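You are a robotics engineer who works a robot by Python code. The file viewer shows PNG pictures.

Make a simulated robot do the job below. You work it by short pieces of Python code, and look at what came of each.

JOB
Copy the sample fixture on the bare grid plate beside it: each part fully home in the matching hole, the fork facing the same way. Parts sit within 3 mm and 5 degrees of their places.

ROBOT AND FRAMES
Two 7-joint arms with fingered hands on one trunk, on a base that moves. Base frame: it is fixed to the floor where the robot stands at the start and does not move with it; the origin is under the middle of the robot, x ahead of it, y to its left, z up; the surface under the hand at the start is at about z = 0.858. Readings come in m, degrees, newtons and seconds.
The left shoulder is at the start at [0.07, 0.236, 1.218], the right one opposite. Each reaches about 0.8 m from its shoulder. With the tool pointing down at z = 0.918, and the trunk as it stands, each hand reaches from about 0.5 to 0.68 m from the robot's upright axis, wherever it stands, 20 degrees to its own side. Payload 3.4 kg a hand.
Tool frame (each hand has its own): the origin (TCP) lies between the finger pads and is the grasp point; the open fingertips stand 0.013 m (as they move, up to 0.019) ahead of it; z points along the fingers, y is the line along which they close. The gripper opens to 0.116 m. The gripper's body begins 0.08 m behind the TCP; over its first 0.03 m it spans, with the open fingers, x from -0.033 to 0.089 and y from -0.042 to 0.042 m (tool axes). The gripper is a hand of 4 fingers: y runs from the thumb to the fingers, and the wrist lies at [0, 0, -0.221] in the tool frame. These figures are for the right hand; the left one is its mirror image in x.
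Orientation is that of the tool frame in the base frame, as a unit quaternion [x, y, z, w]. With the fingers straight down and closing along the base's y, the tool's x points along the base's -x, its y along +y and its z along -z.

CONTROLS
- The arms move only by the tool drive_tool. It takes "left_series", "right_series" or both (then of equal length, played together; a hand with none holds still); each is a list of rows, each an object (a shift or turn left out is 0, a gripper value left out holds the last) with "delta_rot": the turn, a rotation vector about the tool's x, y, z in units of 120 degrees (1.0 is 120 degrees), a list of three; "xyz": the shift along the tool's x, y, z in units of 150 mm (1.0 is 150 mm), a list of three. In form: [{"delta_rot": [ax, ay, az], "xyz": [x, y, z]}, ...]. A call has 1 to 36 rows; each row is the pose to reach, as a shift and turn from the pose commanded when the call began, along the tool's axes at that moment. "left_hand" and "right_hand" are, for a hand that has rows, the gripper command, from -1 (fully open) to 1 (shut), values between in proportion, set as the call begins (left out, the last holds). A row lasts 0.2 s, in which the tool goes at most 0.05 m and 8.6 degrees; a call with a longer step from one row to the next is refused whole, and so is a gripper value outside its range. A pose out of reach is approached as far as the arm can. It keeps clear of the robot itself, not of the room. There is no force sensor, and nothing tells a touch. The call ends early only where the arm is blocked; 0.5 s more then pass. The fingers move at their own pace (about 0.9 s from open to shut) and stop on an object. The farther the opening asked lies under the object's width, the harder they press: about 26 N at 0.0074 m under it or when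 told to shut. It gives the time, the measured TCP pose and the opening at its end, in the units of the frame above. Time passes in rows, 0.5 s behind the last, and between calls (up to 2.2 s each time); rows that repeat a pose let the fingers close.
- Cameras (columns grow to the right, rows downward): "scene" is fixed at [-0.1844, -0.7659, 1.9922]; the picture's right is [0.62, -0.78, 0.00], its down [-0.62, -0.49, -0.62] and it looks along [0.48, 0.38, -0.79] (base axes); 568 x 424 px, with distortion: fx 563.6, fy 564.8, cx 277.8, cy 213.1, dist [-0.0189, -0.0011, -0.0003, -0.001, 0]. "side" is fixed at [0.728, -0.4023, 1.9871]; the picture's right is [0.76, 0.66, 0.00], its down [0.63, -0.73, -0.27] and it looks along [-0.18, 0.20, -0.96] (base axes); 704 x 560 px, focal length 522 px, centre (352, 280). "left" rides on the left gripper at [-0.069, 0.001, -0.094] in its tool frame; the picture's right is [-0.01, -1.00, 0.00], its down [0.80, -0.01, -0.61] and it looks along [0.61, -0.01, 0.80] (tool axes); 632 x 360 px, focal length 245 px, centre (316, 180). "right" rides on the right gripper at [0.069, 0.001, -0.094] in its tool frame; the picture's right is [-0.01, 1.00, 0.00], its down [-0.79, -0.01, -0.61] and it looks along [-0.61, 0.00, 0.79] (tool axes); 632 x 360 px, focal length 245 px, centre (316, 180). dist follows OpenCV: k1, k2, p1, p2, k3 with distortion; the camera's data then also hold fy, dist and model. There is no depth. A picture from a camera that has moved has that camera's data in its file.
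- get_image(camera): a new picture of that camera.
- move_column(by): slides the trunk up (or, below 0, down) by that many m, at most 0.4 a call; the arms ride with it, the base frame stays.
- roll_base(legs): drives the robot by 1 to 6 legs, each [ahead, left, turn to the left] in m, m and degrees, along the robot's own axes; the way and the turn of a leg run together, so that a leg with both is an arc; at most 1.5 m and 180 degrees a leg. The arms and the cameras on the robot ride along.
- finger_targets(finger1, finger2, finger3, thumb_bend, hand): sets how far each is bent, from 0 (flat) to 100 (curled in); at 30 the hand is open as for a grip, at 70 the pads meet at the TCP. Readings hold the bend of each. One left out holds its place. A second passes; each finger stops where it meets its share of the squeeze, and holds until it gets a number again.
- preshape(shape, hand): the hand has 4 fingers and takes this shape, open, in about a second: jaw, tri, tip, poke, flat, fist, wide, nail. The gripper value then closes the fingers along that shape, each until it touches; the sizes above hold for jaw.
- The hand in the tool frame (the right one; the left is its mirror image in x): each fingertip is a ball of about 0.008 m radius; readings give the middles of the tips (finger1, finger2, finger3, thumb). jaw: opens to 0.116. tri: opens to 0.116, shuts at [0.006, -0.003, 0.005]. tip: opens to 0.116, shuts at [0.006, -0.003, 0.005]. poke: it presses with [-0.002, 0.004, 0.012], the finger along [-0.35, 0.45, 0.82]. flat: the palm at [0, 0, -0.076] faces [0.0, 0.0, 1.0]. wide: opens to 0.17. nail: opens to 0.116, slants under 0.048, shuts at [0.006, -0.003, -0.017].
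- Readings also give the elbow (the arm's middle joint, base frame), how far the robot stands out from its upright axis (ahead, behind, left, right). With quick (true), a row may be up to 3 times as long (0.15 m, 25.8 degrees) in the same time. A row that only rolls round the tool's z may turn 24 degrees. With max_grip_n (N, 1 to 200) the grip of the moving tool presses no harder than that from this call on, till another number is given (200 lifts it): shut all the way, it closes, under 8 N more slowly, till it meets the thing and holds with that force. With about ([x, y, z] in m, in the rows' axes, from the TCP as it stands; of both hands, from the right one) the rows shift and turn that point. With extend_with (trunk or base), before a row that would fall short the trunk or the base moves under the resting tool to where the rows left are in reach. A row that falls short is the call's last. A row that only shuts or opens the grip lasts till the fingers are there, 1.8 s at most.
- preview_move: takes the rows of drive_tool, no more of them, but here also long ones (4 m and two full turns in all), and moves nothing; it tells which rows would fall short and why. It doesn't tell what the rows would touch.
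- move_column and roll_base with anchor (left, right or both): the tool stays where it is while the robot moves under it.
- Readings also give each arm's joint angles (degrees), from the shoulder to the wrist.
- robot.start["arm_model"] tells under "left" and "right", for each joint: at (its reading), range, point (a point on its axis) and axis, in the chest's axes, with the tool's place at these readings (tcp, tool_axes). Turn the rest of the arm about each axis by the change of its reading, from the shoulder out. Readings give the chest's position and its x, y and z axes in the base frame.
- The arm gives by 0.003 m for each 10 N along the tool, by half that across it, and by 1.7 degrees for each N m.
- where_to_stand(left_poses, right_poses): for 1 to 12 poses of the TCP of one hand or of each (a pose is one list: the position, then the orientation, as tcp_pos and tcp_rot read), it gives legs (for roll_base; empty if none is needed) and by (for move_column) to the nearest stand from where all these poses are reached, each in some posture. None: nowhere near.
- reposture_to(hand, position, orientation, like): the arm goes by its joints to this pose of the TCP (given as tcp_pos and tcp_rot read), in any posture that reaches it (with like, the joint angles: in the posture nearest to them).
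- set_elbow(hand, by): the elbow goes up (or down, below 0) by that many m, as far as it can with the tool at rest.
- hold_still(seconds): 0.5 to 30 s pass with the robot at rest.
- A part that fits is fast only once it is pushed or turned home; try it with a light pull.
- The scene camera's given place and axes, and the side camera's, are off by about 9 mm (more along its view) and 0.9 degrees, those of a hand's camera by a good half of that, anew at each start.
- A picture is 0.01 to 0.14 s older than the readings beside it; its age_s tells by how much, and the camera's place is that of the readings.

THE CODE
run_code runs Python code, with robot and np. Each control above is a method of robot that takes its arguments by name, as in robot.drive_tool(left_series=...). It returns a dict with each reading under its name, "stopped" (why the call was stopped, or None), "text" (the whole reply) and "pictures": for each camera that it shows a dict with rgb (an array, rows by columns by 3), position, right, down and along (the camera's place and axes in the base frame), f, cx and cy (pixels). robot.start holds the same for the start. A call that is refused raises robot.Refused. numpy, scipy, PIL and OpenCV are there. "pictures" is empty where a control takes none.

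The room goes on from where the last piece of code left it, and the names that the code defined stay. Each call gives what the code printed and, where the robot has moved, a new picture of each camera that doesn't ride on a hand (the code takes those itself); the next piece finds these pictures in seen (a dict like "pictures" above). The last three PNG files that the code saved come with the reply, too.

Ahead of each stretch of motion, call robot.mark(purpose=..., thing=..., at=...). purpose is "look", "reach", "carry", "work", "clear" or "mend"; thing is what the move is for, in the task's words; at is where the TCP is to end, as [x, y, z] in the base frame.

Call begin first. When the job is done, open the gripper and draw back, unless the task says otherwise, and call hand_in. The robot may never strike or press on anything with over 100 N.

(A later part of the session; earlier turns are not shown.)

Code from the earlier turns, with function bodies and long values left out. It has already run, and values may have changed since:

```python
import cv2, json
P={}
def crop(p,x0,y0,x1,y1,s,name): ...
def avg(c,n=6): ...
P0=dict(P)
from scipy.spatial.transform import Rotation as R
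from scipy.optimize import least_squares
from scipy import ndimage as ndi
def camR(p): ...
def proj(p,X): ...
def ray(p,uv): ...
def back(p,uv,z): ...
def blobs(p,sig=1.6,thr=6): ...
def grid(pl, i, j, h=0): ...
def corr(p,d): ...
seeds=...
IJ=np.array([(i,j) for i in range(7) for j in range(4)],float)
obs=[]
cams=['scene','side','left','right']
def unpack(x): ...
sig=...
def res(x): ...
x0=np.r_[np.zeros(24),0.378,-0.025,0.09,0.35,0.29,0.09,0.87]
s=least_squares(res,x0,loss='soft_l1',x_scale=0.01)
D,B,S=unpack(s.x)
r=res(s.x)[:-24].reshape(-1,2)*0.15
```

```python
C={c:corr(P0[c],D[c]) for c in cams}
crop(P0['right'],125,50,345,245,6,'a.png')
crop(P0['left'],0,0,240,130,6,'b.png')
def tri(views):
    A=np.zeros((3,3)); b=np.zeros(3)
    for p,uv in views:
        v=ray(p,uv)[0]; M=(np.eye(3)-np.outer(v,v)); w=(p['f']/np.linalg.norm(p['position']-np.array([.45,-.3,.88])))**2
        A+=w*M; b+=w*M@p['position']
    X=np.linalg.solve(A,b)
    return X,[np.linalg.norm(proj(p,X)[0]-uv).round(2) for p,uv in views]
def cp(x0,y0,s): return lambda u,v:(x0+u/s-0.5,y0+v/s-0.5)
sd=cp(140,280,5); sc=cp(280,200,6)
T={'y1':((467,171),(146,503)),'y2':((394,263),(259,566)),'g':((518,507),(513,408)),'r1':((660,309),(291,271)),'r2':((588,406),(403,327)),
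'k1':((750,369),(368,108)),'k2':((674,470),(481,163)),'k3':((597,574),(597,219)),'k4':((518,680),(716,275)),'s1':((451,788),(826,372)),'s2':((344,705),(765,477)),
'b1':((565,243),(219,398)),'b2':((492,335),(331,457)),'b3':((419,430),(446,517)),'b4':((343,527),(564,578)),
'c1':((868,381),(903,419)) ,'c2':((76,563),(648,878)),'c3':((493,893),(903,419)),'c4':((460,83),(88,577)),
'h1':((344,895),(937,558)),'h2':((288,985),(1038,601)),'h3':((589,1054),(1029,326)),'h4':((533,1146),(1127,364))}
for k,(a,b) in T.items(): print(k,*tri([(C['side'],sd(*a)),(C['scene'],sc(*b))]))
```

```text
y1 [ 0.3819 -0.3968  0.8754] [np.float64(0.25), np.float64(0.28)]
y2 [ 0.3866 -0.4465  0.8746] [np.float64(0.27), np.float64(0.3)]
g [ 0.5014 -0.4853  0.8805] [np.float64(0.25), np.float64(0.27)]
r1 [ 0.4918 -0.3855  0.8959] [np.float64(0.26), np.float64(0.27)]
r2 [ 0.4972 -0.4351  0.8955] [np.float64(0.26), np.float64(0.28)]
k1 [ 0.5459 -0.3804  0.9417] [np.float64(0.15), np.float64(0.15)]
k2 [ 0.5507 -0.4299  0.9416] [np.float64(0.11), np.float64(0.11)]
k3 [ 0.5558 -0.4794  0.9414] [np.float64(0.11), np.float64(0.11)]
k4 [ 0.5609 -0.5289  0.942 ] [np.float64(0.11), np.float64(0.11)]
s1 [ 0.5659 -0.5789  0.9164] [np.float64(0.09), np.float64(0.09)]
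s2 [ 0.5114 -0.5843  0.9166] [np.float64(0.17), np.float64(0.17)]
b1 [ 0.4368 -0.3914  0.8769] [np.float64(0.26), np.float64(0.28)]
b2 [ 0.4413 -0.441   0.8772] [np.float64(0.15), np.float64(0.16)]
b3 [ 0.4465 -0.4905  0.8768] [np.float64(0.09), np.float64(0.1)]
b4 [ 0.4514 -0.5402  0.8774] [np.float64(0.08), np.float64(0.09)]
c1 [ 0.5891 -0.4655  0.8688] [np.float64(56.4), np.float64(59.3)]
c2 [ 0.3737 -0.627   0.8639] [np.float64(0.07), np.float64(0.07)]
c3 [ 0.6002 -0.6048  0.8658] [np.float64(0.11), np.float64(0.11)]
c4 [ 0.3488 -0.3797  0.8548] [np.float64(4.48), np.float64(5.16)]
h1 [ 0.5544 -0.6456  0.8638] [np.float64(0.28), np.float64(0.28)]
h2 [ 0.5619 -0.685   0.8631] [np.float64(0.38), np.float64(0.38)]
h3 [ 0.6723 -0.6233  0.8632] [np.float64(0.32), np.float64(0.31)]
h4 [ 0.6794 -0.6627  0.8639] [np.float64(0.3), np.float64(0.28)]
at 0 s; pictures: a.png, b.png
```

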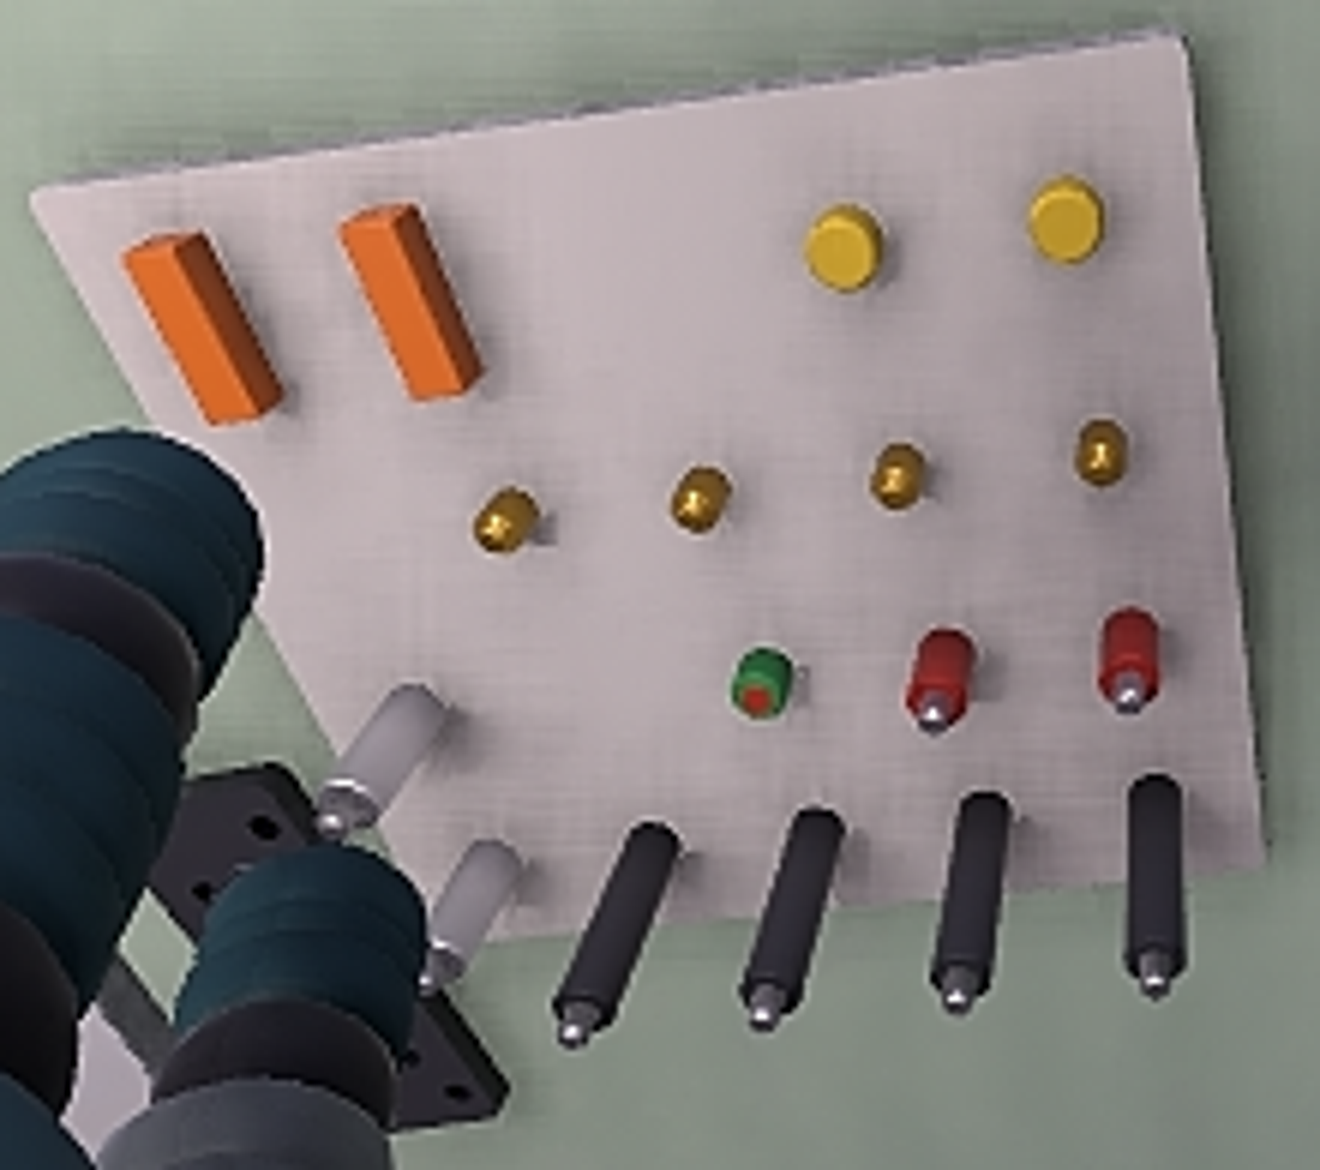

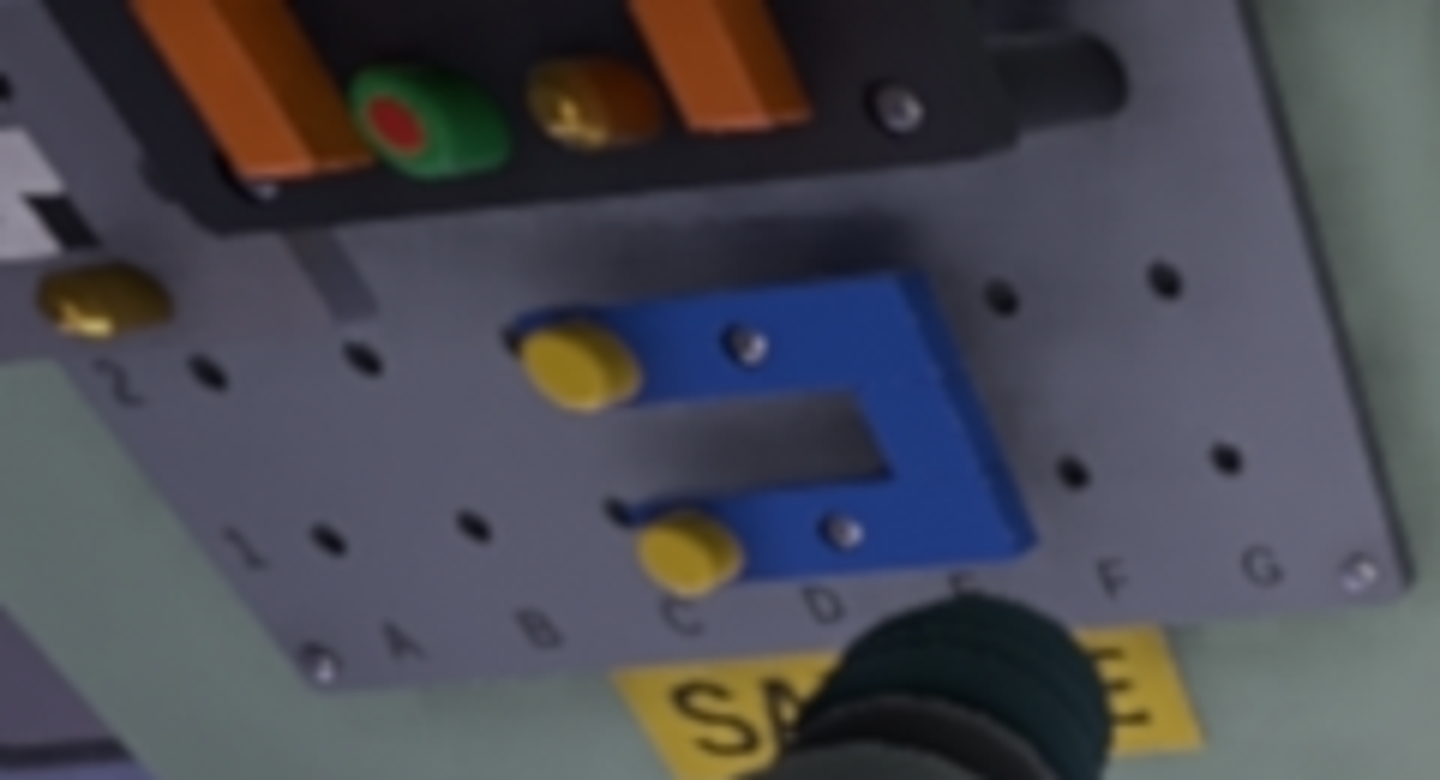

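```python
sd=cp(340,50,6); sc=cp(60,90,8); lf=cp(0,0,6)
def loc(pl,X):
    d=np.array(X)-pl[:3]; c,s=np.cos(pl[3]),np.sin(pl[3])
    return np.array([-( -s*d[0]+c*d[1]),c*d[0]+s*d[1],d[2]])*1000  # along letters, along numbers, up (mm)
T={'yA':((367,397),(443,576),(683,556)),'yB':((450,452),(524,498),(568,367)),
'fh1':((316,470),(522,629),(841,531)),'fh2':((401,522),(600,556),(746,345)),
'green':((513,508),(672,357),(393,121)),'bK1':((466,566),(738,392),(567,108)),'bK2':((579,550),(727,306),None),'kh':((530,627),(808,366),None),
'kD3':((558,439),(566,345),(258,184)),'kG3':((383,668),(846,481),(897,106)),'kG4':((475,725),(924,411),None),'kD4':((646,493),None,None),
'bG1':((597,322),(402,341),(80,307)),'bG2':((735,296),(387,232),None),'gA':((717,255),(318,268),None),'gC':((605,399),(488,353),None),'gm':((662,326),(405,307),None),'gh1':((651,267),(327,319),None),'gh2':((674,386),(485,300),None),
'sq1':((692,305),(383,287),None),'sq2':((631,346),(430,329),None),
'o1a':((527,465),(586,335),None),'o1b':((637,497),(697,270),None),'o2a':((407,628),(777,432),None),'o2b':((516,652),(887,362),None)}
for k,(a,b,c) in T.items():
    v=[(C['side'],sd(*a))]+([(C['scene'],sc(*b))] if b else [])+([(C['left'],lf(*c))] if c else [])
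    if len(v)>1:
        X,e=tri(v); print(k,loc(S,X).round(1),np.array(e))
# loose boards
zb=0.8636
b=blobs(P0['side'],1.5,3)
def near(b,u): return b[np.linalg.norm(b[:,:2]-u,axis=1).argmin(),:2]
f=cp(455,185,8)
fork=np.array([back(C['side'],near(b,f(*u)),zb)[0] for u in [(176,130),(311,156),(157,226),(292,257)]]); print('fork',fork, np.linalg.norm(fork[:,None]-fork[None],axis=2))
grey=np.array([back(C['side'],near(b,f(*u)),zb)[0] for u in [(528,783),(315,951),(422,867),(433,776),(327,860),(519,876),(412,959),(475,850),(371,885)]]); print('grey',grey)
def inb(X,c,a):
    a=a[:2]/np.linalg.norm(a[:2]); d=(X-c)[...,:2]; return np.stack([d@a,d@np.array([-a[1],a[0]])],-1)*1000
print(inb(grey,grey[2],grey[0]-grey[1]))
print(inb(back(C['side'],[f(*u) for u in [(500,685),(632,835),(343,1063),(210,910)]],zb),grey[2],grey[0]-grey[1]))
print(inb(back(C['side'],[f(*u) for u in [(150,82),(215,95),(283,110),(352,122),(297,385),(98,345),(183,297),(245,308)]],zb),fork[2:].mean(0),fork[:2].mean(0)-fork[2:].mean(0)))
f=cp(140,280,5)
black=np.array([back(C['side'],near(b,f(*u)),zb)[0] for u in [(344,895),(288,985),(589,1054),(533,1146),(373,939),(339,993),(428,965),(386,1033),(489,1004),(448,1073),(536,1045),(503,1100)]]); print(black)
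print(inb(black,black[:4].mean(0),black[2:4].mean(0)-black[:2].mean(0)))
print(inb(back(C['side'],[f(*u) for u in [(333,856),(248,983),(637,1052),(555,1185)]],zb),black[:4].mean(0),black[2:4].mean(0)-black[:2].mean(0)))
```

```text
yA [127.9   0.3  46.4] [0.31 0.04 0.31]
yB [128.7  40.7  47.8] [0.39 0.35 0.45]
fh1 [161.8   0.5  39.3] [0.38 0.45 0.59]
fh2 [160.6  40.   37.7] [0.26 0.56 0.63]
green [164.9  85.6  96. ] [0.34 0.42 0.92]
bK1 [194.6  84.7  95.8] [0.33 0.18 0.98]
bK2 [164.1 114.2  94.3] [0.09 0.09]
kh [195.4 114.8  82.9] [0.22 0.22]
kD3 [121.8  79.3  82.7] [0.1  0.19 0.51]
kG3 [241.6  80.2  83.4] [0.26 0.17 0.58]
kG4 [240.1 120.1  81.1] [0.17 0.17]
bG1 [60.7 61.4 69.8] [0.48 0.38 1.73]
bG2 [19.4 97.9 69. ] [0.1 0.1]
gA [-0.3 79.7 57.2] [0.07 0.07]
gC [80.3 79.  58.1] [0.22 0.22]
gm [41.1 79.9 59.4] [0.01 0.01]
gh1 [21.  61.9 58.6] [0.21 0.21]
gh2 [60.5 98.1 58.1] [0.12 0.12]
sq1 [25.7 84.2 58. ] [0.21 0.21]
sq2 [57.2 75.3 61.1] [0.09 0.09]
o1a [141.1  77.5  95.4] [1.92 1.94]
o1b [139.2 121.5  96.4] [2.21 2.17]
o2a [222.3  78.2  93.1] [2.16 2.2 ]
o2b [220.5 120.6  97.3] [2.57 2.55]
fork [[0.6181 0.1744 0.8636]
 [0.6527 0.1938 0.8636]
 [0.6324 0.1463 0.8636]
 [0.6681 0.1647 0.8636]] [[0.     0.0397 0.0316 0.051 ]
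 [0.0397 0.     0.0517 0.0329]
 [0.0316 0.0517 0.     0.0402]
 [0.051  0.0329 0.0402 0.    ]]
grey [[0.8146 0.0805 0.8636]
 [0.7987 0.0023 0.8636]
 [0.8069 0.0418 0.8636]
 [0.7937 0.0649 0.8636]
 [0.7851 0.0256 0.8636]
 [0.8286 0.0574 0.8636]
 [0.8201 0.0186 0.8636]
 [0.8147 0.0553 0.8636]
 [0.7992 0.0282 0.8636]]
[[ 39.5343   0.1155]
 [-40.2674   0.1155]
 [  0.       0.    ]
 [ 20.0308  17.4595]
 [-20.1686  18.1564]
 [ 19.6157 -18.2266]
 [-20.0311 -17.5765]
 [ 14.7819  -4.9652]
 [-14.8345   4.7685]]
[[ 53.3711  26.8109]
 [ 53.2378 -28.3495]
 [-54.872  -28.0164]
 [-55.4651  27.1073]]
[[ 45.1157  30.2143]
 [ 45.6142  10.8179]
 [ 45.6909  -9.5144]
 [ 46.7888 -29.9353]
 [-38.8529 -28.0625]
 [-40.5049  30.1412]
 [-19.8247   8.7896]
 [-18.8734  -9.3435]]
[[ 0.5548 -0.6462  0.8636]
 [ 0.5623 -0.6856  0.8636]
 [ 0.6727 -0.6242  0.8636]
 [ 0.6801 -0.664   0.8636]
 [ 0.576  -0.6505  0.8636]
 [ 0.5803 -0.6741  0.8636]
 [ 0.5999 -0.6428  0.8636]
 [ 0.6056 -0.6722  0.8636]
 [ 0.6295 -0.6372  0.8636]
 [ 0.6351 -0.6668  0.8636]
 [ 0.6544 -0.6356  0.8636]
 [ 0.659  -0.6595  0.8636]]
[[-60.0718  20.04  ]
 [-59.8107 -20.04  ]
 [ 59.9376  20.2796]
 [ 59.9448 -20.2796]
 [-39.9563  11.9471]
 [-40.0796 -12.0335]
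 [-15.0787  15.1773]
 [-14.8454 -14.7264]
 [ 15.0494  15.2856]
 [ 15.2062 -14.8201]
 [ 39.8542  12.3431]
 [ 39.9691 -11.9871]]
[[-72.9456  30.3507]
 [-74.3122 -27.6563]
 [ 76.0885  31.2096]
 [ 75.1721 -26.9731]]
at 0 s; pictures: none, as the robot has not moved
```

```python
AM=robot.start['arm_model']
def Rdown(yaw): return R.from_euler('z',yaw,degrees=True)*R.from_quat([0,1,0,0])
def pose(p,yaw): return [float(v) for v in list(p)+list(Rdown(yaw).as_quat())]
def ws(**k):
    r=robot.where_to_stand(**k); return r['text']
ya=5.7
tray=[pose(p,ya) for p in [(0.382,-0.397,0.885),(0.566,-0.579,0.91),(0.40,-0.6,0.885),(0.546,-0.38,0.97)]]
plate=[pose(grid(B,i,j,h),ya) for i,j,h in [(4,0,0.03),(3,0,0.05),(0,2,0.04),(6,3,0.07),(3,3,0.12),(0.5,2.5,0.07)]]
print(ws(right_poses=tray+plate))
print(ws(right_poses=tray+plate+[pose((0.617,-0.655,0.873),100)]))
print(ws(right_poses=[pose((0.65,0.157,0.873),28)]))
print(ws(right_poses=[pose((0.807,0.042,0.873),78)]))
print(ws(left_poses=[pose((0.65,0.157,0.873),-62),pose(grid(B,4,.5,.035),-84)]))
print(ws(left_poses=[pose((0.807,0.042,0.873),78)]))
print(ws(left_poses=[pose((0.807,0.042,0.873),78),pose((0.65,0.157,0.873),118),pose(grid(B,4,.5,.035),96),pose(grid(B,1,2,.055),96)],right_poses=tray+plate))
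for h in ['left','right']:
    pt=np.array(AM[h]['point']); print(np.linalg.norm(pt[3]-pt[1]),np.linalg.norm(pt[5]-pt[3]))
```

```text
legs: [[0.15, -0.075, 0.0]]
by: 0.1
legs: [[0.225, -0.075, 0.0]]
by: 0.1
legs: [[0.225, 0.075, 0.0], [0.0, 0.0, 15.0]]
by: 0.0
legs: [[0.225, 0.075, 0.0], [0.0, 0.0, 30.0]]
by: 0.0
legs: [[0.15, -0.075, 0.0]]
by: 0.0
legs: [[0.225, -0.075, 0.0], [0.0, 0.0, -15.0]]
by: -0.1
legs: [[0.225, -0.075, 0.0], [0.0, 0.0, -15.0]]
by: 0.1
0.2750266350737688 0.30485970543841967
0.2749680890576213 0.3048866510688849
at 0 s; pictures: scene, side
```

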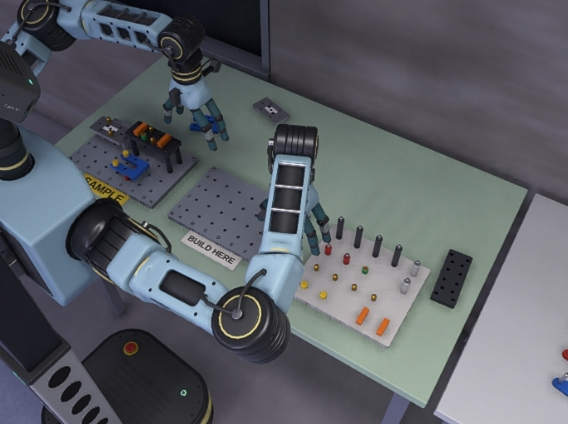

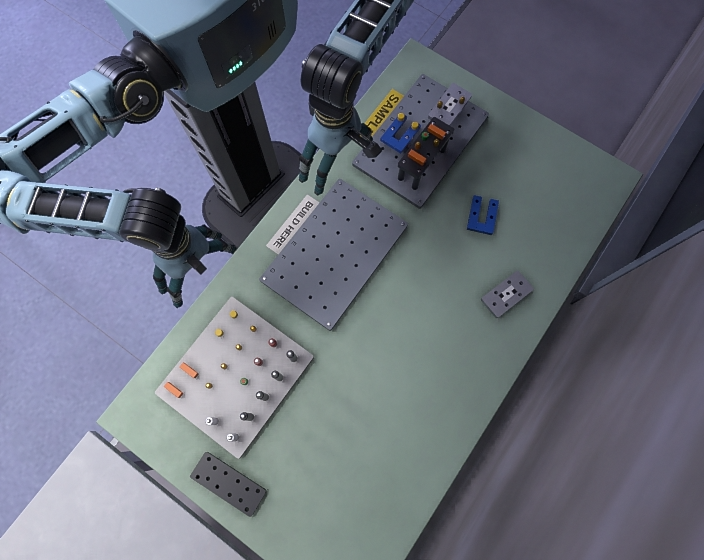

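```python
def fk(h,q):
    m=AM[h]; Rm=np.eye(3); t=np.zeros(3); pts=[]
    for k in range(7):
        p=np.array(m['point'][k]); a=np.array(m['axis'][k]); a=a/np.linalg.norm(a)
        pts.append(Rm@p+t)
        Rk=R.from_rotvec(a*np.radians(q[k]-m['at'][k])).as_matrix()
        t=t+Rm@(p-Rk@p); Rm=Rm@Rk
    return Rm@np.array(m['tcp'])+t, Rm@np.array(m['tool_axes']).T, np.array(pts)
def ik(h,p,Rt,q0,stand):
    # stand: x,y,heading,dz
    Rs=R.from_euler('z',stand[2],degrees=True).as_matrix()
    pc=Rs.T@(np.array(p)-np.array([stand[0],stand[1],1.2187+stand[3]])); Rc=Rs.T@Rt.as_matrix()
    rg=np.array(AM[h]['range']); mid=rg.mean(1); hw=(rg[:,1]-rg[:,0])/2
    def f(q):
        a,b,_=fk(h,q)
        return np.r_[(a-pc)*1000,R.from_matrix(b@Rc.T).as_rotvec()*300,((q-mid)/hw)**3*1.0]
    s=least_squares(f,np.clip(q0,rg[:,0]+1,rg[:,1]-1),bounds=(rg[:,0],rg[:,1]),max_nfev=60)
    q=s.x; return q,np.linalg.norm(s.fun[:6]),np.min(np.minimum(q-rg[:,0],rg[:,1]-q))
import time
t0=time.time()
RP=[((0.382,-0.397,0.885),96),((0.566,-0.579,0.91),96),((0.40,-0.6,0.885),96),((0.546,-0.38,1.0),96),(grid(B,4,0,.02),96),(grid(B,0,2,.04),96),(grid(B,3,3,.13),96),(grid(B,6,2,.13),96),((0.617,-0.655,0.875),10),(grid(B,4.5,2.5,.08),96),(grid(B,4.5,2.5,.08),6)]
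LP=[((0.807,0.042,0.875),-102),((0.65,0.157,0.875),-62),(grid(B,4,.5,.035),-84),(grid(B,1,2,.055),-84)]
for st in [(0,0,0,0.1),(0.1,-0.05,0,0.1),(0.15,-0.075,0,0.1),(0.15,-0.15,0,0.1),(0.2,-0.15,0,0.1)]:
    print(st)
    for p,y in RP:
        q,e,m=ik('right',p,Rdown(y),np.array([23,100,-4,121,-72,100,40.]),st); print('  R',np.round(p,2),y,q.round(),round(e,1),round(m))
    for p,y in LP:
        q,e,m=ik('left',p,Rdown(y),np.array([60,60,-30,90,-62,94,0.]),st); print('  L',np.round(p,2),y,q.round(),round(e,1),round(m))
print(time.time()-t0)
```

```text
(0, 0, 0, 0.1)
  R [ 0.38 -0.4   0.88] 96 [  29.   75.  -59.  101. -110.   65.   20.] 0.0 43
  R [ 0.57 -0.58  0.91] 96 [  63.   36.  -36.   11. -130.   71.  -36.] 45.2 9
  R [ 0.4  -0.6   0.88] 96 [ 30.  68. -47.  55. -98.  68. -25.] 0.0 47
  R [ 0.55 -0.38  1.  ] 96 [  62.   50.  -64.   68. -107.   88.    8.] 0.0 27
  R [ 0.39 -0.19  0.88] 96 [  60.   49.  -94.  106. -117.   71.   56.] 0.0 38
  R [ 0.46 -0.02  0.9 ] 96 [  71.   14. -100.   78. -106.   72.   62.] 0.0 37
  R [ 0.51 -0.13  0.99] 96 [  71.   32.  -83.   85. -105.   86.   46.] 0.0 29
  R [ 0.48 -0.26  0.99] 96 [  67.   54.  -79.   97. -104.   84.   36.] 0.0 31
  R [ 0.62 -0.66  0.88] 10 [  59.   37.  -22.   11. -142.   62.   47.] 122.7 9
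  R [ 0.49 -0.19  0.94] 96 [  67.   42.  -86.   88. -107.   79.   41.] 0.0 36
  R [ 0.49 -0.19  0.94] 6 [  55.   39.  -69.   88. -116.   86.  128.] 0.0 29
  L [0.81 0.04 0.88] -102 [  71.   -8.  -94.   11.  -95.   54. -170.] 181.1 2
  L [0.65 0.16 0.88] -62 [  68.   -1.  -82.   11. -104.   66. -138.] 40.4 9
  L [ 0.41 -0.18  0.9 ] -84 [  60.  -23.  -90.   43. -118.   76. -105.] 18.9 0
  L [ 0.46 -0.06  0.92] -84 [  72.   -2.  -99.   63. -103.   74. -106.] 0.0 21
(0.1, -0.05, 0, 0.1)
  R [ 0.38 -0.4   0.88] 96 [  14.   87.  -58.  124. -121.   57.   40.] 0.0 20
  R [ 0.57 -0.58  0.91] 96 [  43.   62.  -53.   59. -105.   74.  -13.] 0.0 41
  R [ 0.4  -0.6   0.88] 96 [ -36.   64.   19.   91. -112.   72.  -14.] 0.0 30
  R [ 0.55 -0.38  1.  ] 96 [  68.   69.  -81.  104. -100.   81.   29.] 0.0 34
  R [ 0.39 -0.19  0.88] 96 [  56.   48. -100.  123. -129.   75.   77.] 0.0 21
  R [ 0.46 -0.02  0.9 ] 96 [  70.   10. -104.   93. -111.   74.   83.] 0.0 33
  R [ 0.51 -0.13  0.99] 96 [  84.   34. -102.  108. -100.   77.   70.] 0.0 36
  R [ 0.48 -0.26  0.99] 96 [  74.   61.  -92.  122. -105.   80.   57.] 0.0 22
  R [ 0.62 -0.66  0.88] 10 [  56.   39.  -29.   11. -132.   68.   45.] 36.6 9
  R [ 0.49 -0.19  0.94] 96 [  72.   45.  -98.  112. -110.   76.   64.] 0.0 32
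  R [ 0.49 -0.19  0.94] 6 [-66. 147.  36. 117. -88.  43. 158.] 27.6 0
  L [0.81 0.04 0.88] -102 [  70.   -6.  -97.   12.  -91.   60. -172.] 93.6 0
  L [0.65 0.16 0.88] -62 [  67.   27.  -94.   58. -101.   68. -118.] 0.0 47
  L [ 0.41 -0.18  0.9 ] -84 [  64.  -10. -103.   77. -114.   78.  -81.] 0.0 13
  L [ 0.46 -0.06  0.92] -84 [  74.   15. -105.   98. -109.   74.  -86.] 0.0 38
(0.15, -0.075, 0, 0.1)
  R [ 0.38 -0.4   0.88] 96 [   7.   90.  -59.  133. -131.   54.   51.] 0.0 11
  R [ 0.57 -0.58  0.91] 96 [ 42.  75. -65.  80. -97.  66.  -3.] 0.0 49
  R [ 0.4  -0.6   0.88] 96 [  5. 103. -60. 103. -86.  34.  -3.] 0.0 41
  R [ 0.55 -0.38  1.  ] 96 [  54.   73.  -69.  117. -105.   83.   37.] 0.0 27
  R [ 0.39 -0.19  0.88] 96 [  51.   44. -101.  129. -137.   80.   85.] 0.0 15
  R [ 0.46 -0.02  0.9 ] 96 [  69.    6. -106.   98. -114.   76.   92.] 0.0 29
  R [ 0.51 -0.13  0.99] 96 [  81.   32. -100.  116. -104.   80.   80.] 0.0 28
  R [ 0.48 -0.26  0.99] 96 [  62.   61.  -84.  132. -112.   86.   65.] 0.0 12
  R [ 0.62 -0.66  0.88] 10 [ 53.  51. -65.  28. -96.  68.  54.] 0.0 26
  R [ 0.49 -0.19  0.94] 96 [  71.   44. -101.  121. -114.   77.   74.] 0.0 23
  R [ 0.49 -0.19  0.94] 6 [-66. 147.  37. 126. -97.  44. 170.] 33.1 0
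  L [0.81 0.04 0.88] -102 [  69.   -4.  -98.   14.  -90.   63. -172.] 51.3 0
  L [0.65 0.16 0.88] -62 [  65.   40.  -94.   77. -105.   67. -111.] 0.0 48
  L [ 0.41 -0.18  0.9 ] -84 [  64.   -5. -106.   92. -117.   79.  -71.] 0.0 18
  L [ 0.46 -0.06  0.92] -84 [  73.   20. -108.  111. -114.   75.  -77.] 0.0 33
(0.15, -0.15, 0, 0.1)
  R [ 0.38 -0.4   0.88] 96 [  13.   75.  -64.  136. -139.   70.   60.] 0.0 8
  R [ 0.57 -0.58  0.91] 96 [  32.   72.  -54.   92. -107.   71.   11.] 0.0 44
  R [ 0.4  -0.6   0.88] 96 [   5.  102.  -59.  116. -106.   37.   21.] 0.0 28
  R [ 0.55 -0.38  1.  ] 96 [  65.   63.  -81.  119. -106.   84.   50.] 0.0 25
  R [ 0.39 -0.19  0.88] 96 [  58.   26. -107.  120. -131.   80.   96.] 0.0 24
  R [ 0.46 -0.02  0.9 ] 96 [  64.   -9. -102.   80. -114.   78.   89.] 0.0 14
  R [ 0.51 -0.13  0.99] 96 [  86.   15. -104.  105.  -98.   76.   85.] 0.0 38
  R [ 0.48 -0.26  0.99] 96 [  79.   43. -101.  127. -107.   80.   80.] 0.0 17
  R [ 0.62 -0.66  0.88] 10 [  40.   58.  -53.   58. -107.   71.   75.] 0.0 44
  R [ 0.49 -0.19  0.94] 96 [  72.   28. -101.  113. -112.   79.   82.] 0.0 31
  R [ 0.49 -0.19  0.94] 6 [-66. 147.  43. 128. -94.  45. 172.] 82.9 0
  L [0.81 0.04 0.88] -102 [  70.    7.  -99.   24.  -90.   63. -172.] 46.9 0
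  L [0.65 0.16 0.88] -62 [  63.   48.  -91.   76. -103.   66. -121.] 0.0 49
  L [ 0.41 -0.18  0.9 ] -84 [  68.    9. -110.  107. -118.   76.  -68.] 0.0 32
  L [ 0.46 -0.06  0.92] -84 [  69.   38. -105.  121. -119.   76.  -84.] 0.0 23
(0.2, -0.15, 0, 0.1)
  R [ 0.38 -0.4   0.88] 96 [ -18.   77.  -43.  142. -150.   70.   61.] 0.0 2
  R [ 0.57 -0.58  0.91] 96 [  14.   81.  -42.  103. -106.   65.   15.] 0.0 41
  R [ 0.4  -0.6   0.88] 96 [   7.  107.  -70.  122. -113.   29.   27.] 0.0 22
  R [ 0.55 -0.38  1.  ] 96 [  51.   68.  -69.  130. -111.   87.   54.] 0.0 14
  R [ 0.39 -0.19  0.88] 96 [  49.   26. -106.  125. -139.   87.  100.] 0.0 19
  R [ 0.46 -0.02  0.9 ] 96 [  62.   -9. -104.   88. -118.   81.   97.] 0.0 14
  R [ 0.51 -0.13  0.99] 96 [  81.   16. -102.  114. -104.   81.   94.] 0.0 30
  R [ 0.48 -0.26  0.99] 96 [  75.   45. -100.  136. -112.   84.   87.] 0.1 8
  R [ 0.62 -0.66  0.88] 10 [  30.   69.  -52.   74. -103.   66.   81.] 0.0 49
  R [ 0.49 -0.19  0.94] 96 [  61.   30.  -94.  122. -121.   87.   87.] 0.1 22
  R [ 0.49 -0.19  0.94] 6 [  44.   30.  -79.  122. -131.   98.  169.] 0.0 3
  L [0.81 0.04 0.88] -102 [  69.   10.  -98.   28.  -90.   66. -172.] 9.7 0
  L [0.65 0.16 0.88] -62 [  59.   57.  -89.   90. -108.   66. -115.] 0.0 49
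  L [ 0.41 -0.18  0.9 ] -84 [  67.    6. -113.  113. -122.   78.  -59.] 0.0 29
  L [ 0.46 -0.06  0.92] -84 [  67.   38. -108.  129. -125.   78.  -76.] 0.0 15
11.82919430732727
at 0 s; pictures: none, as the robot has not moved
```

```python
RP=[((0.382,-0.397,0.885),96),((0.382,-0.397,0.95),96),((0.566,-0.579,0.91),96),((0.40,-0.6,0.885),96),((0.546,-0.38,1.0),96),(grid(B,4,0,.02),96),(grid(B,4,0,.1),96),(grid(B,0,2,.04),96),(grid(B,0,2,.11),96),(grid(B,6,2,.13),96),((0.617,-0.655,0.875),10),(grid(B,4.5,2.5,.08),96),(grid(B,6,2,.1),50)]
LP=[((0.807,0.042,0.875),78),((0.65,0.157,0.875),117),(grid(B,4,.5,.035),96),(grid(B,1,2,.055),96)]
for st in [(0.19,-0.08,-15,0.09),(0.2,-0.06,-15,0.12)]:
    print(st)
    for p,y in RP:
        q,e,m=ik('right',p,Rdown(y),np.array([23,70,-60,121,-110,80,40.]),st); print('  R',np.round(p,2),y,q.round(),round(e,1),round(m))
    for p,y in LP:
        q,e,m=ik('left',p,Rdown(y),np.array([60,40,-90,90,-100,74,60.]),st); print('  L',np.round(p,2),y,q.round(),round(e,1),round(m))
print(back(C['side'],[(411,40),(98,422),(641,175)],0.858))
print(back(C['scene'],[(125,312),(390,423)],0.0), back(C['scene'],[(400,400)],0.7))
```

```text
(0.19, -0.08, -15, 0.09)
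  R [ 0.38 -0.4   0.88] 96 [  31.   76.  -76.  133. -131.   69.   42.] 0.0 11
  R [ 0.38 -0.4   0.95] 96 [  36.   82.  -70.  142. -121.   75.   41.] 0.0 2
  R [ 0.57 -0.58  0.91] 96 [  64.   59.  -85.   78. -100.   70.   -1.] 0.0 45
  R [ 0.4  -0.6   0.88] 96 [  18.   87.  -54.  104. -103.   56.   -1.] 0.0 40
  R [ 0.55 -0.38  1.  ] 96 [  78.   55.  -92.  113. -101.   82.   38.] 0.0 31
  R [ 0.39 -0.19  0.88] 96 [  63.   27. -113.  126. -130.   78.   87.] 0.0 18
  R [ 0.39 -0.19  0.96] 96 [  76.   27. -108.  136. -116.   82.   91.] 0.0 8
  R [ 0.46 -0.02  0.9 ] 96 [  64.   -9. -105.   92. -117.   81.   86.] 0.0 14
  R [ 0.46 -0.02  0.97] 96 [  78.  -10. -103.   99. -103.   81.   90.] 0.0 13
  R [ 0.48 -0.26  0.99] 96 [  83.   41. -102.  127. -105.   80.   67.] 0.0 17
  R [ 0.62 -0.66  0.88] 10 [ 63.  32. -75.  21. -98.  69.  53.] 0.0 19
  R [ 0.49 -0.19  0.94] 96 [  77.   25. -105.  116. -110.   77.   73.] 0.0 28
  R [ 0.48 -0.26  0.96] 50 [  77.   40. -102.  125. -110.   79.  112.] 0.0 19
  L [0.81 0.04 0.88] 78 [ 67.  32. -90.  53. -99.  68.  26.] 0.0 47
  L [0.65 0.16 0.88] 117 [  45.   72.  -77.  105. -112.   65.   79.] 0.0 39
  L [ 0.41 -0.18  0.9 ] 96 [  64.    8. -107.  110. -121.   81.  129.] 0.0 31
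  L [ 0.46 -0.06  0.92] 96 [  64.   39. -104.  131. -126.   82.  118.] 0.0 13
(0.2, -0.06, -15, 0.12)
  R [ 0.38 -0.4   0.88] 96 [  23.   76.  -72.  128. -133.   63.   38.] 0.0 16
  R [ 0.38 -0.4   0.95] 96 [  24.   84.  -64.  138. -125.   69.   38.] 0.0 6
  R [ 0.57 -0.58  0.91] 96 [  56.   58.  -78.   72. -102.   68.   -6.] 0.0 47
  R [ 0.4  -0.6   0.88] 96 [  19.   85.  -59.   97. -102.   52.   -6.] 0.0 47
  R [ 0.55 -0.38  1.  ] 96 [  62.   57.  -80.  112. -109.   83.   34.] 0.0 32
  R [ 0.39 -0.19  0.88] 96 [  55.   33. -111.  124. -137.   77.   82.] 0.0 20
  R [ 0.39 -0.19  0.96] 96 [  72.   32. -112.  136. -124.   80.   89.] 0.0 8
  R [ 0.46 -0.02  0.9 ] 96 [  60.   -5. -107.   94. -121.   79.   85.] 0.0 18
  R [ 0.46 -0.02  0.97] 96 [  73.   -6. -105.  102. -109.   81.   91.] 0.0 17
  R [ 0.48 -0.26  0.99] 96 [  76.   46. -102.  128. -111.   79.   64.] 0.0 16
  R [ 0.62 -0.66  0.88] 10 [  59.   28.  -49.   11. -120.   67.   45.] 11.7 9
  R [ 0.49 -0.19  0.94] 96 [  72.   30. -106.  116. -116.   76.   71.] 0.0 28
  R [ 0.48 -0.26  0.96] 50 [  69.   45. -100.  125. -117.   79.  109.] 0.0 19
  L [0.81 0.04 0.88] 78 [  64.   28.  -90.   49. -100.   66.   27.] 0.0 47
  L [0.65 0.16 0.88] 117 [  43.   67.  -79.  103. -117.   63.   83.] 0.0 41
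  L [ 0.41 -0.18  0.9 ] 96 [  58.    4. -107.  102. -125.   81.  127.] 0.0 27
  L [ 0.46 -0.06  0.92] 96 [  60.   34. -105.  125. -130.   81.  120.] 0.0 19
[[ 0.2118  0.4257  0.858 ]
 [ 0.3278 -0.7487  0.858 ]
 [ 0.8739  0.4927  0.858 ]]
[[ 0.2772  0.3749  0.    ]
 [ 0.5525 -0.6769  0.    ]] [[ 0.3559 -0.7     0.7   ]]
at 0 s; pictures: none, as the robot has not moved
```

```python
SH=[]   # all snapshots
for c in cams:
    p=dict(P0[c]); p['cam']=c
    if c in('left','right'): p['tcp']=np.array(robot.start[c+'_tcp_pos']); p['rot']=R.from_quat(robot.start[c+'_tcp_rot'])
    SH.append(p)
def snap(c,n=3):
    global last
    rs=[robot.get_image(camera=c) for i in range(n)]
    p=dict(rs[-1]['pictures'][c]); p['rgb']=np.mean([r['pictures'][c]['rgb'].astype(float) for r in rs],0).round().astype(np.uint8)
    p['cam']=c
    r=rs[-1] if c+'_tcp_pos' in rs[-1] else last
    if c in('left','right'):
        p['tcp']=np.array(r[c+'_tcp_pos']); p['rot']=R.from_quat(r[c+'_tcp_rot']); p['tips']=np.array(r[c+'_fingertips'])
    p['id']=len(SH); SH.append(p); return p
print([k for k in robot.get_image(camera='right').keys()])
robot.mark(purpose='reach',thing='red post',at=[0.492,-0.386,0.89])
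last=robot.roll_base(legs=[[0.19,-0.068,-14]]); print(last['stopped'])
last=robot.move_column(by=0.09,anchor='both'); print(last['stopped'])
last=robot.preshape(shape='tri',hand='right'); print(last['text'])
a=snap('right'); b=snap('left'); crop(a,0,0,632,360,2,'a.png'); crop(b,0,0,632,360,2,'b.png')
```

```text
['stopped', 'text', 'taken', 'pictures']
None
None
time: 5.0
left_tcp_pos: [0.5581, -0.2588, 1.1584]
left_tcp_rot: [0.119, 0.993, 0.001, -0.001]
left_width: 0.116
left_shape: jaw
left_bend: [30.0, 30.0, 30.0, 30.0]
left_fingertips: [[-0.0191, 0.0665, 0.0055], [0.019, 0.0666, 0.0057], [0.019, -0.0661, 0.0042], [-0.0194, -0.066, 0.0054]]
left_joint angles: [111.1, 3.3, -98.6, 86.8, -68.4, 84.3, -9.2]
left_elbow: [0.553, 0.0494, 1.3994]
right_tcp_pos: [0.4312, -0.5428, 1.1152]
right_tcp_rot: [0.119, 0.993, 0.0, -0.001]
right_width: 0.1157
right_shape: tri
right_bend: [30.0, 30.0, 30.0, 30.0]
right_fingertips: [[0.0191, 0.0658, 0.0048], [-0.0191, 0.0665, 0.0053], [-0.0187, -0.0659, 0.0053], [0.0194, -0.0666, 0.0046]]
right_joint angles: [24.4, 103.9, -23.7, 126.2, -79.0, 83.6, 119.8]
right_elbow: [0.1284, -0.5986, 1.3652]
trunk travel left (down, up): [-0.815, 0.125]
robot x, y, heading: [0.1856, -0.0895, -13.7]
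stands out: [0.501, 0.263, 0.293, 0.577]
chest position: [0.1831, -0.0932, 1.3054]
chest axes: [[0.9715, -0.2372, -0.0022], [0.2372, 0.9715, 0.0017], [0.0017, -0.0022, 1.0]]
at 5 s; pictures: scene, side, a.png, b.png
```

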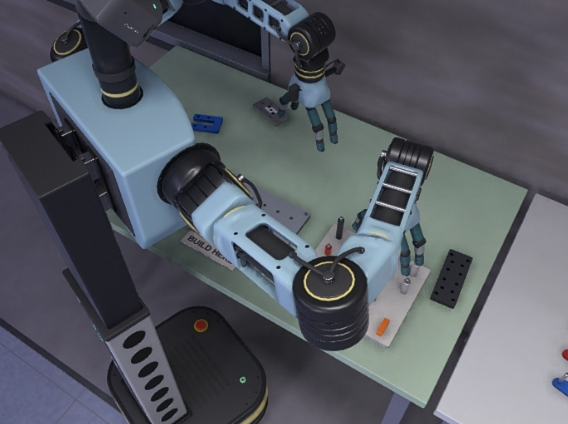

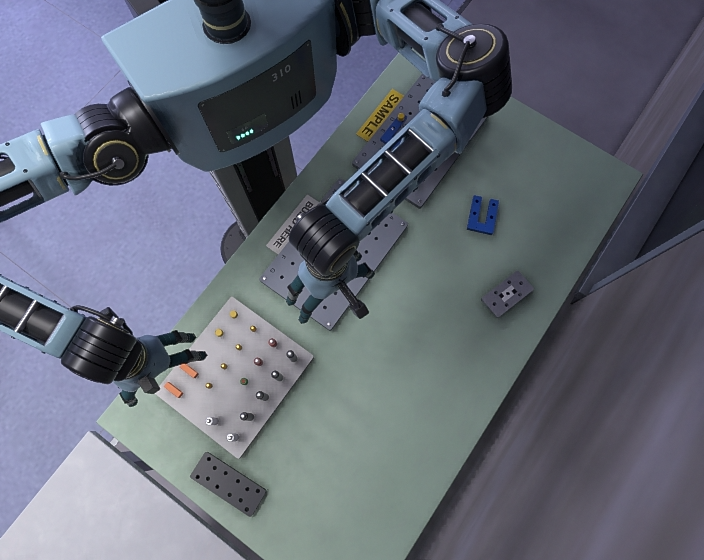

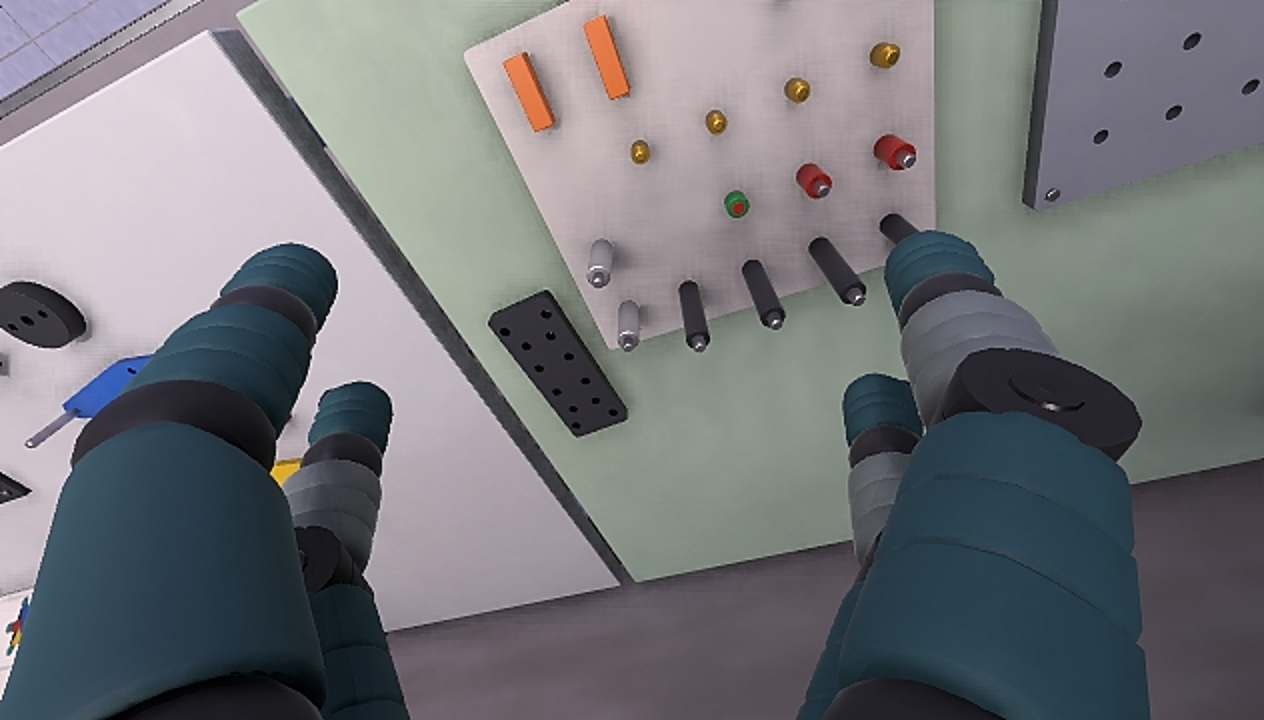

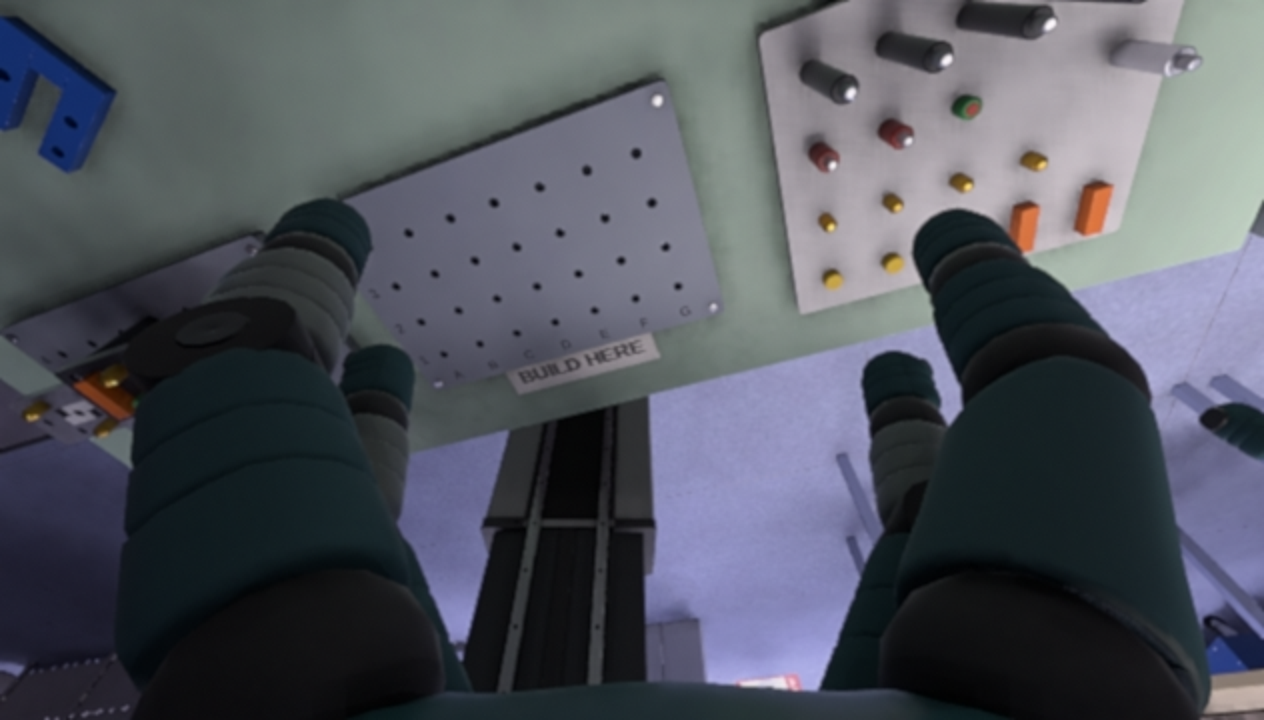

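```python
from scipy.spatial.transform import Slerp
CMD={}
def meas(h,r=None):
    r=r or last; return np.array(r[h+'_tcp_pos']),R.from_quat(r[h+'_tcp_rot'])
for h in('left','right'): CMD[h]=meas(h)
def gcmd(w): return float(np.clip(1-2*w/0.116,-1,1))
def mkpath(h,wps,v=0.04,w=8.0,n=None,rnd=0.0,ease=True):
    ps=[CMD[h][0]]+[np.array(p,float) for p,_ in wps]; rs=[CMD[h][1]]
    for _,r in wps: rs.append(rs[-1] if r is None else (r if isinstance(r,R) else Rdown(r)))
    cost=[max(np.linalg.norm(ps[i+1]-ps[i])/v,np.degrees((rs[i].inv()*rs[i+1]).magnitude())/w,1e-6) for i in range(len(ps)-1)]
    T=np.r_[0,np.cumsum(cost)]; sl=Slerp(T,R.concatenate(rs))
    if n is None: n=max(1,int(np.ceil(T[-1]+(1.0 if ease and T[-1]>2 else 0)-1e-6)))
    sp=np.ones(n)
    if ease and n>2 and n>=T[-1]+0.999: sp[0]=sp[-1]=0.5
    ts=np.minimum(np.cumsum(sp)/sp.sum()*T[-1],T[-1])
    ps=np.array(ps)
    return [(np.array([np.interp(t,T,ps[:,k]) for k in range(3)]),sl(t)) for t in ts]
def rows_of(h,path):
    p0,r0=CMD[h]
    return [{'xyz':[float(x) for x in r0.inv().apply(p-p0)/0.15],'delta_rot':[float(x) for x in (r0.inv()*r).as_rotvec(degrees=True)/120]} for p,r in path]
LOG=[]
def drive(paths,grip={},**kw):
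    global last
    a={}
    for h,pa in paths.items():
        a[h+'_series']=rows_of(h,pa)
        if grip.get(h) is not None: a[h+'_hand']=grip[h]
    last=robot.drive_tool(**a,**kw)
    for h,pa in paths.items():
        CMD[h]=pa[-1]
        p,r=meas(h); e=(p-CMD[h][0])*1000; er=(r*CMD[h][1].inv()).as_rotvec(degrees=True)
        LOG.append((h,CMD[h],p,r,last[h+'_width']))
        print(f"{h} t={last['time']} at {p} err_mm {e.round(1)} rot {er.round(1)} w={last[h+'_width']}",('STOPPED '+str(last['stopped'])) if last['stopped'] else '')
    if last['stopped']: print(last['text'][:600])
    return last
def go(h,wps,g=None,v=0.04,w=8.0,n=None,hold=0,**kw):
    pa=mkpath(h,wps,v,w,n); pa+= [pa[-1]]*hold
    return drive({h:pa},{h:g},**kw)
pl=mkpath('left',[((0.655,0.15,1.0),117.4)])
pr=mkpath('right',[((0.486,-0.386,0.99),5.7)],n=len(pl))
print(robot.preview_move(left_series=rows_of('left',pl),right_series=rows_of('right',pr))['text'])
robot.mark(purpose='reach',thing='red post',at=[0.492,-0.386,0.89])
drive({'left':pl,'right':pr},{'right':gcmd(0.03),'left':gcmd(0.085)})
print(last['text'])
a=snap('right'); b=snap('left'); crop(a,0,0,632,360,2,'a.png'); crop(b,0,0,632,360,2,'b.png')
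```

```text
every row is in reach
left fingertips at the last pose, as now bent (base frame): [[0.586, 0.139, 0.996], [0.604, 0.105, 0.996], [0.721, 0.166, 0.996], [0.704, 0.199, 0.996]]
right fingertips at the last pose, as now bent (base frame): [[0.459, -0.321, 0.986], [0.497, -0.317, 0.986], [0.51, -0.449, 0.986], [0.472, -0.452, 0.986]]
left t=10.0 at [0.6553 0.1529 0.9997] err_mm [ 0.3  2.9 -0.3] rot [-0.1 -0.2 -0.2] w=0.0864 
right t=10.0 at [ 0.4845 -0.3852  0.9895] err_mm [-1.5  0.8 -0.5] rot [-0.   0.1 -0.3] w=0.0289 
time: 10.0
left_tcp_pos: [0.6553, 0.1529, 0.9997]
left_tcp_rot: [0.854, -0.521, 0.002, 0.0]
left_width: 0.0864
left_shape: jaw
left_bend: [41.0, 41.0, 41.0, 40.0]
left_fingertips: [[-0.0191, 0.0501, 0.0052], [0.019, 0.0498, 0.0051], [0.0189, -0.0499, 0.0048], [-0.0187, -0.0505, 0.0045]]
left_joint angles: [105.5, 78.2, -123.0, 115.0, -94.9, 72.3, 77.7]
left_elbow: [0.4465, 0.3587, 1.3144]
right_tcp_pos: [0.4845, -0.3852, 0.9895]
right_tcp_rot: [-0.047, 0.999, 0.0, -0.001]
right_width: 0.0289
right_shape: tri
right_bend: [60.0, 60.0, 60.0, 60.0]
right_fingertips: [[0.0192, 0.0232, 0.005], [-0.019, 0.0223, 0.0045], [-0.0188, -0.0227, 0.0045], [0.0197, -0.0225, 0.0053]]
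right_joint angles: [27.5, 53.8, -41.5, 127.2, -120.5, 102.3, 125.8]
right_elbow: [0.24, -0.563, 1.16]
left joints allow a turn about the tool's z of: [250.0, -90.0]
right joints allow a turn about the tool's z of: [50.0, -300.0]
trunk travel left (down, up): [-0.815, 0.125]
robot x, y, heading: [0.1856, -0.0895, -13.7]
stands out: [0.473, 0.263, 0.568, 0.52]
chest position: [0.1848, -0.0909, 1.3084]
chest axes: [[0.9715, -0.2372, -0.0019], [0.2372, 0.9715, -0.0004], [0.002, -0.0001, 1.0]]
at 10 s; pictures: scene, side, a.png, b.png
```

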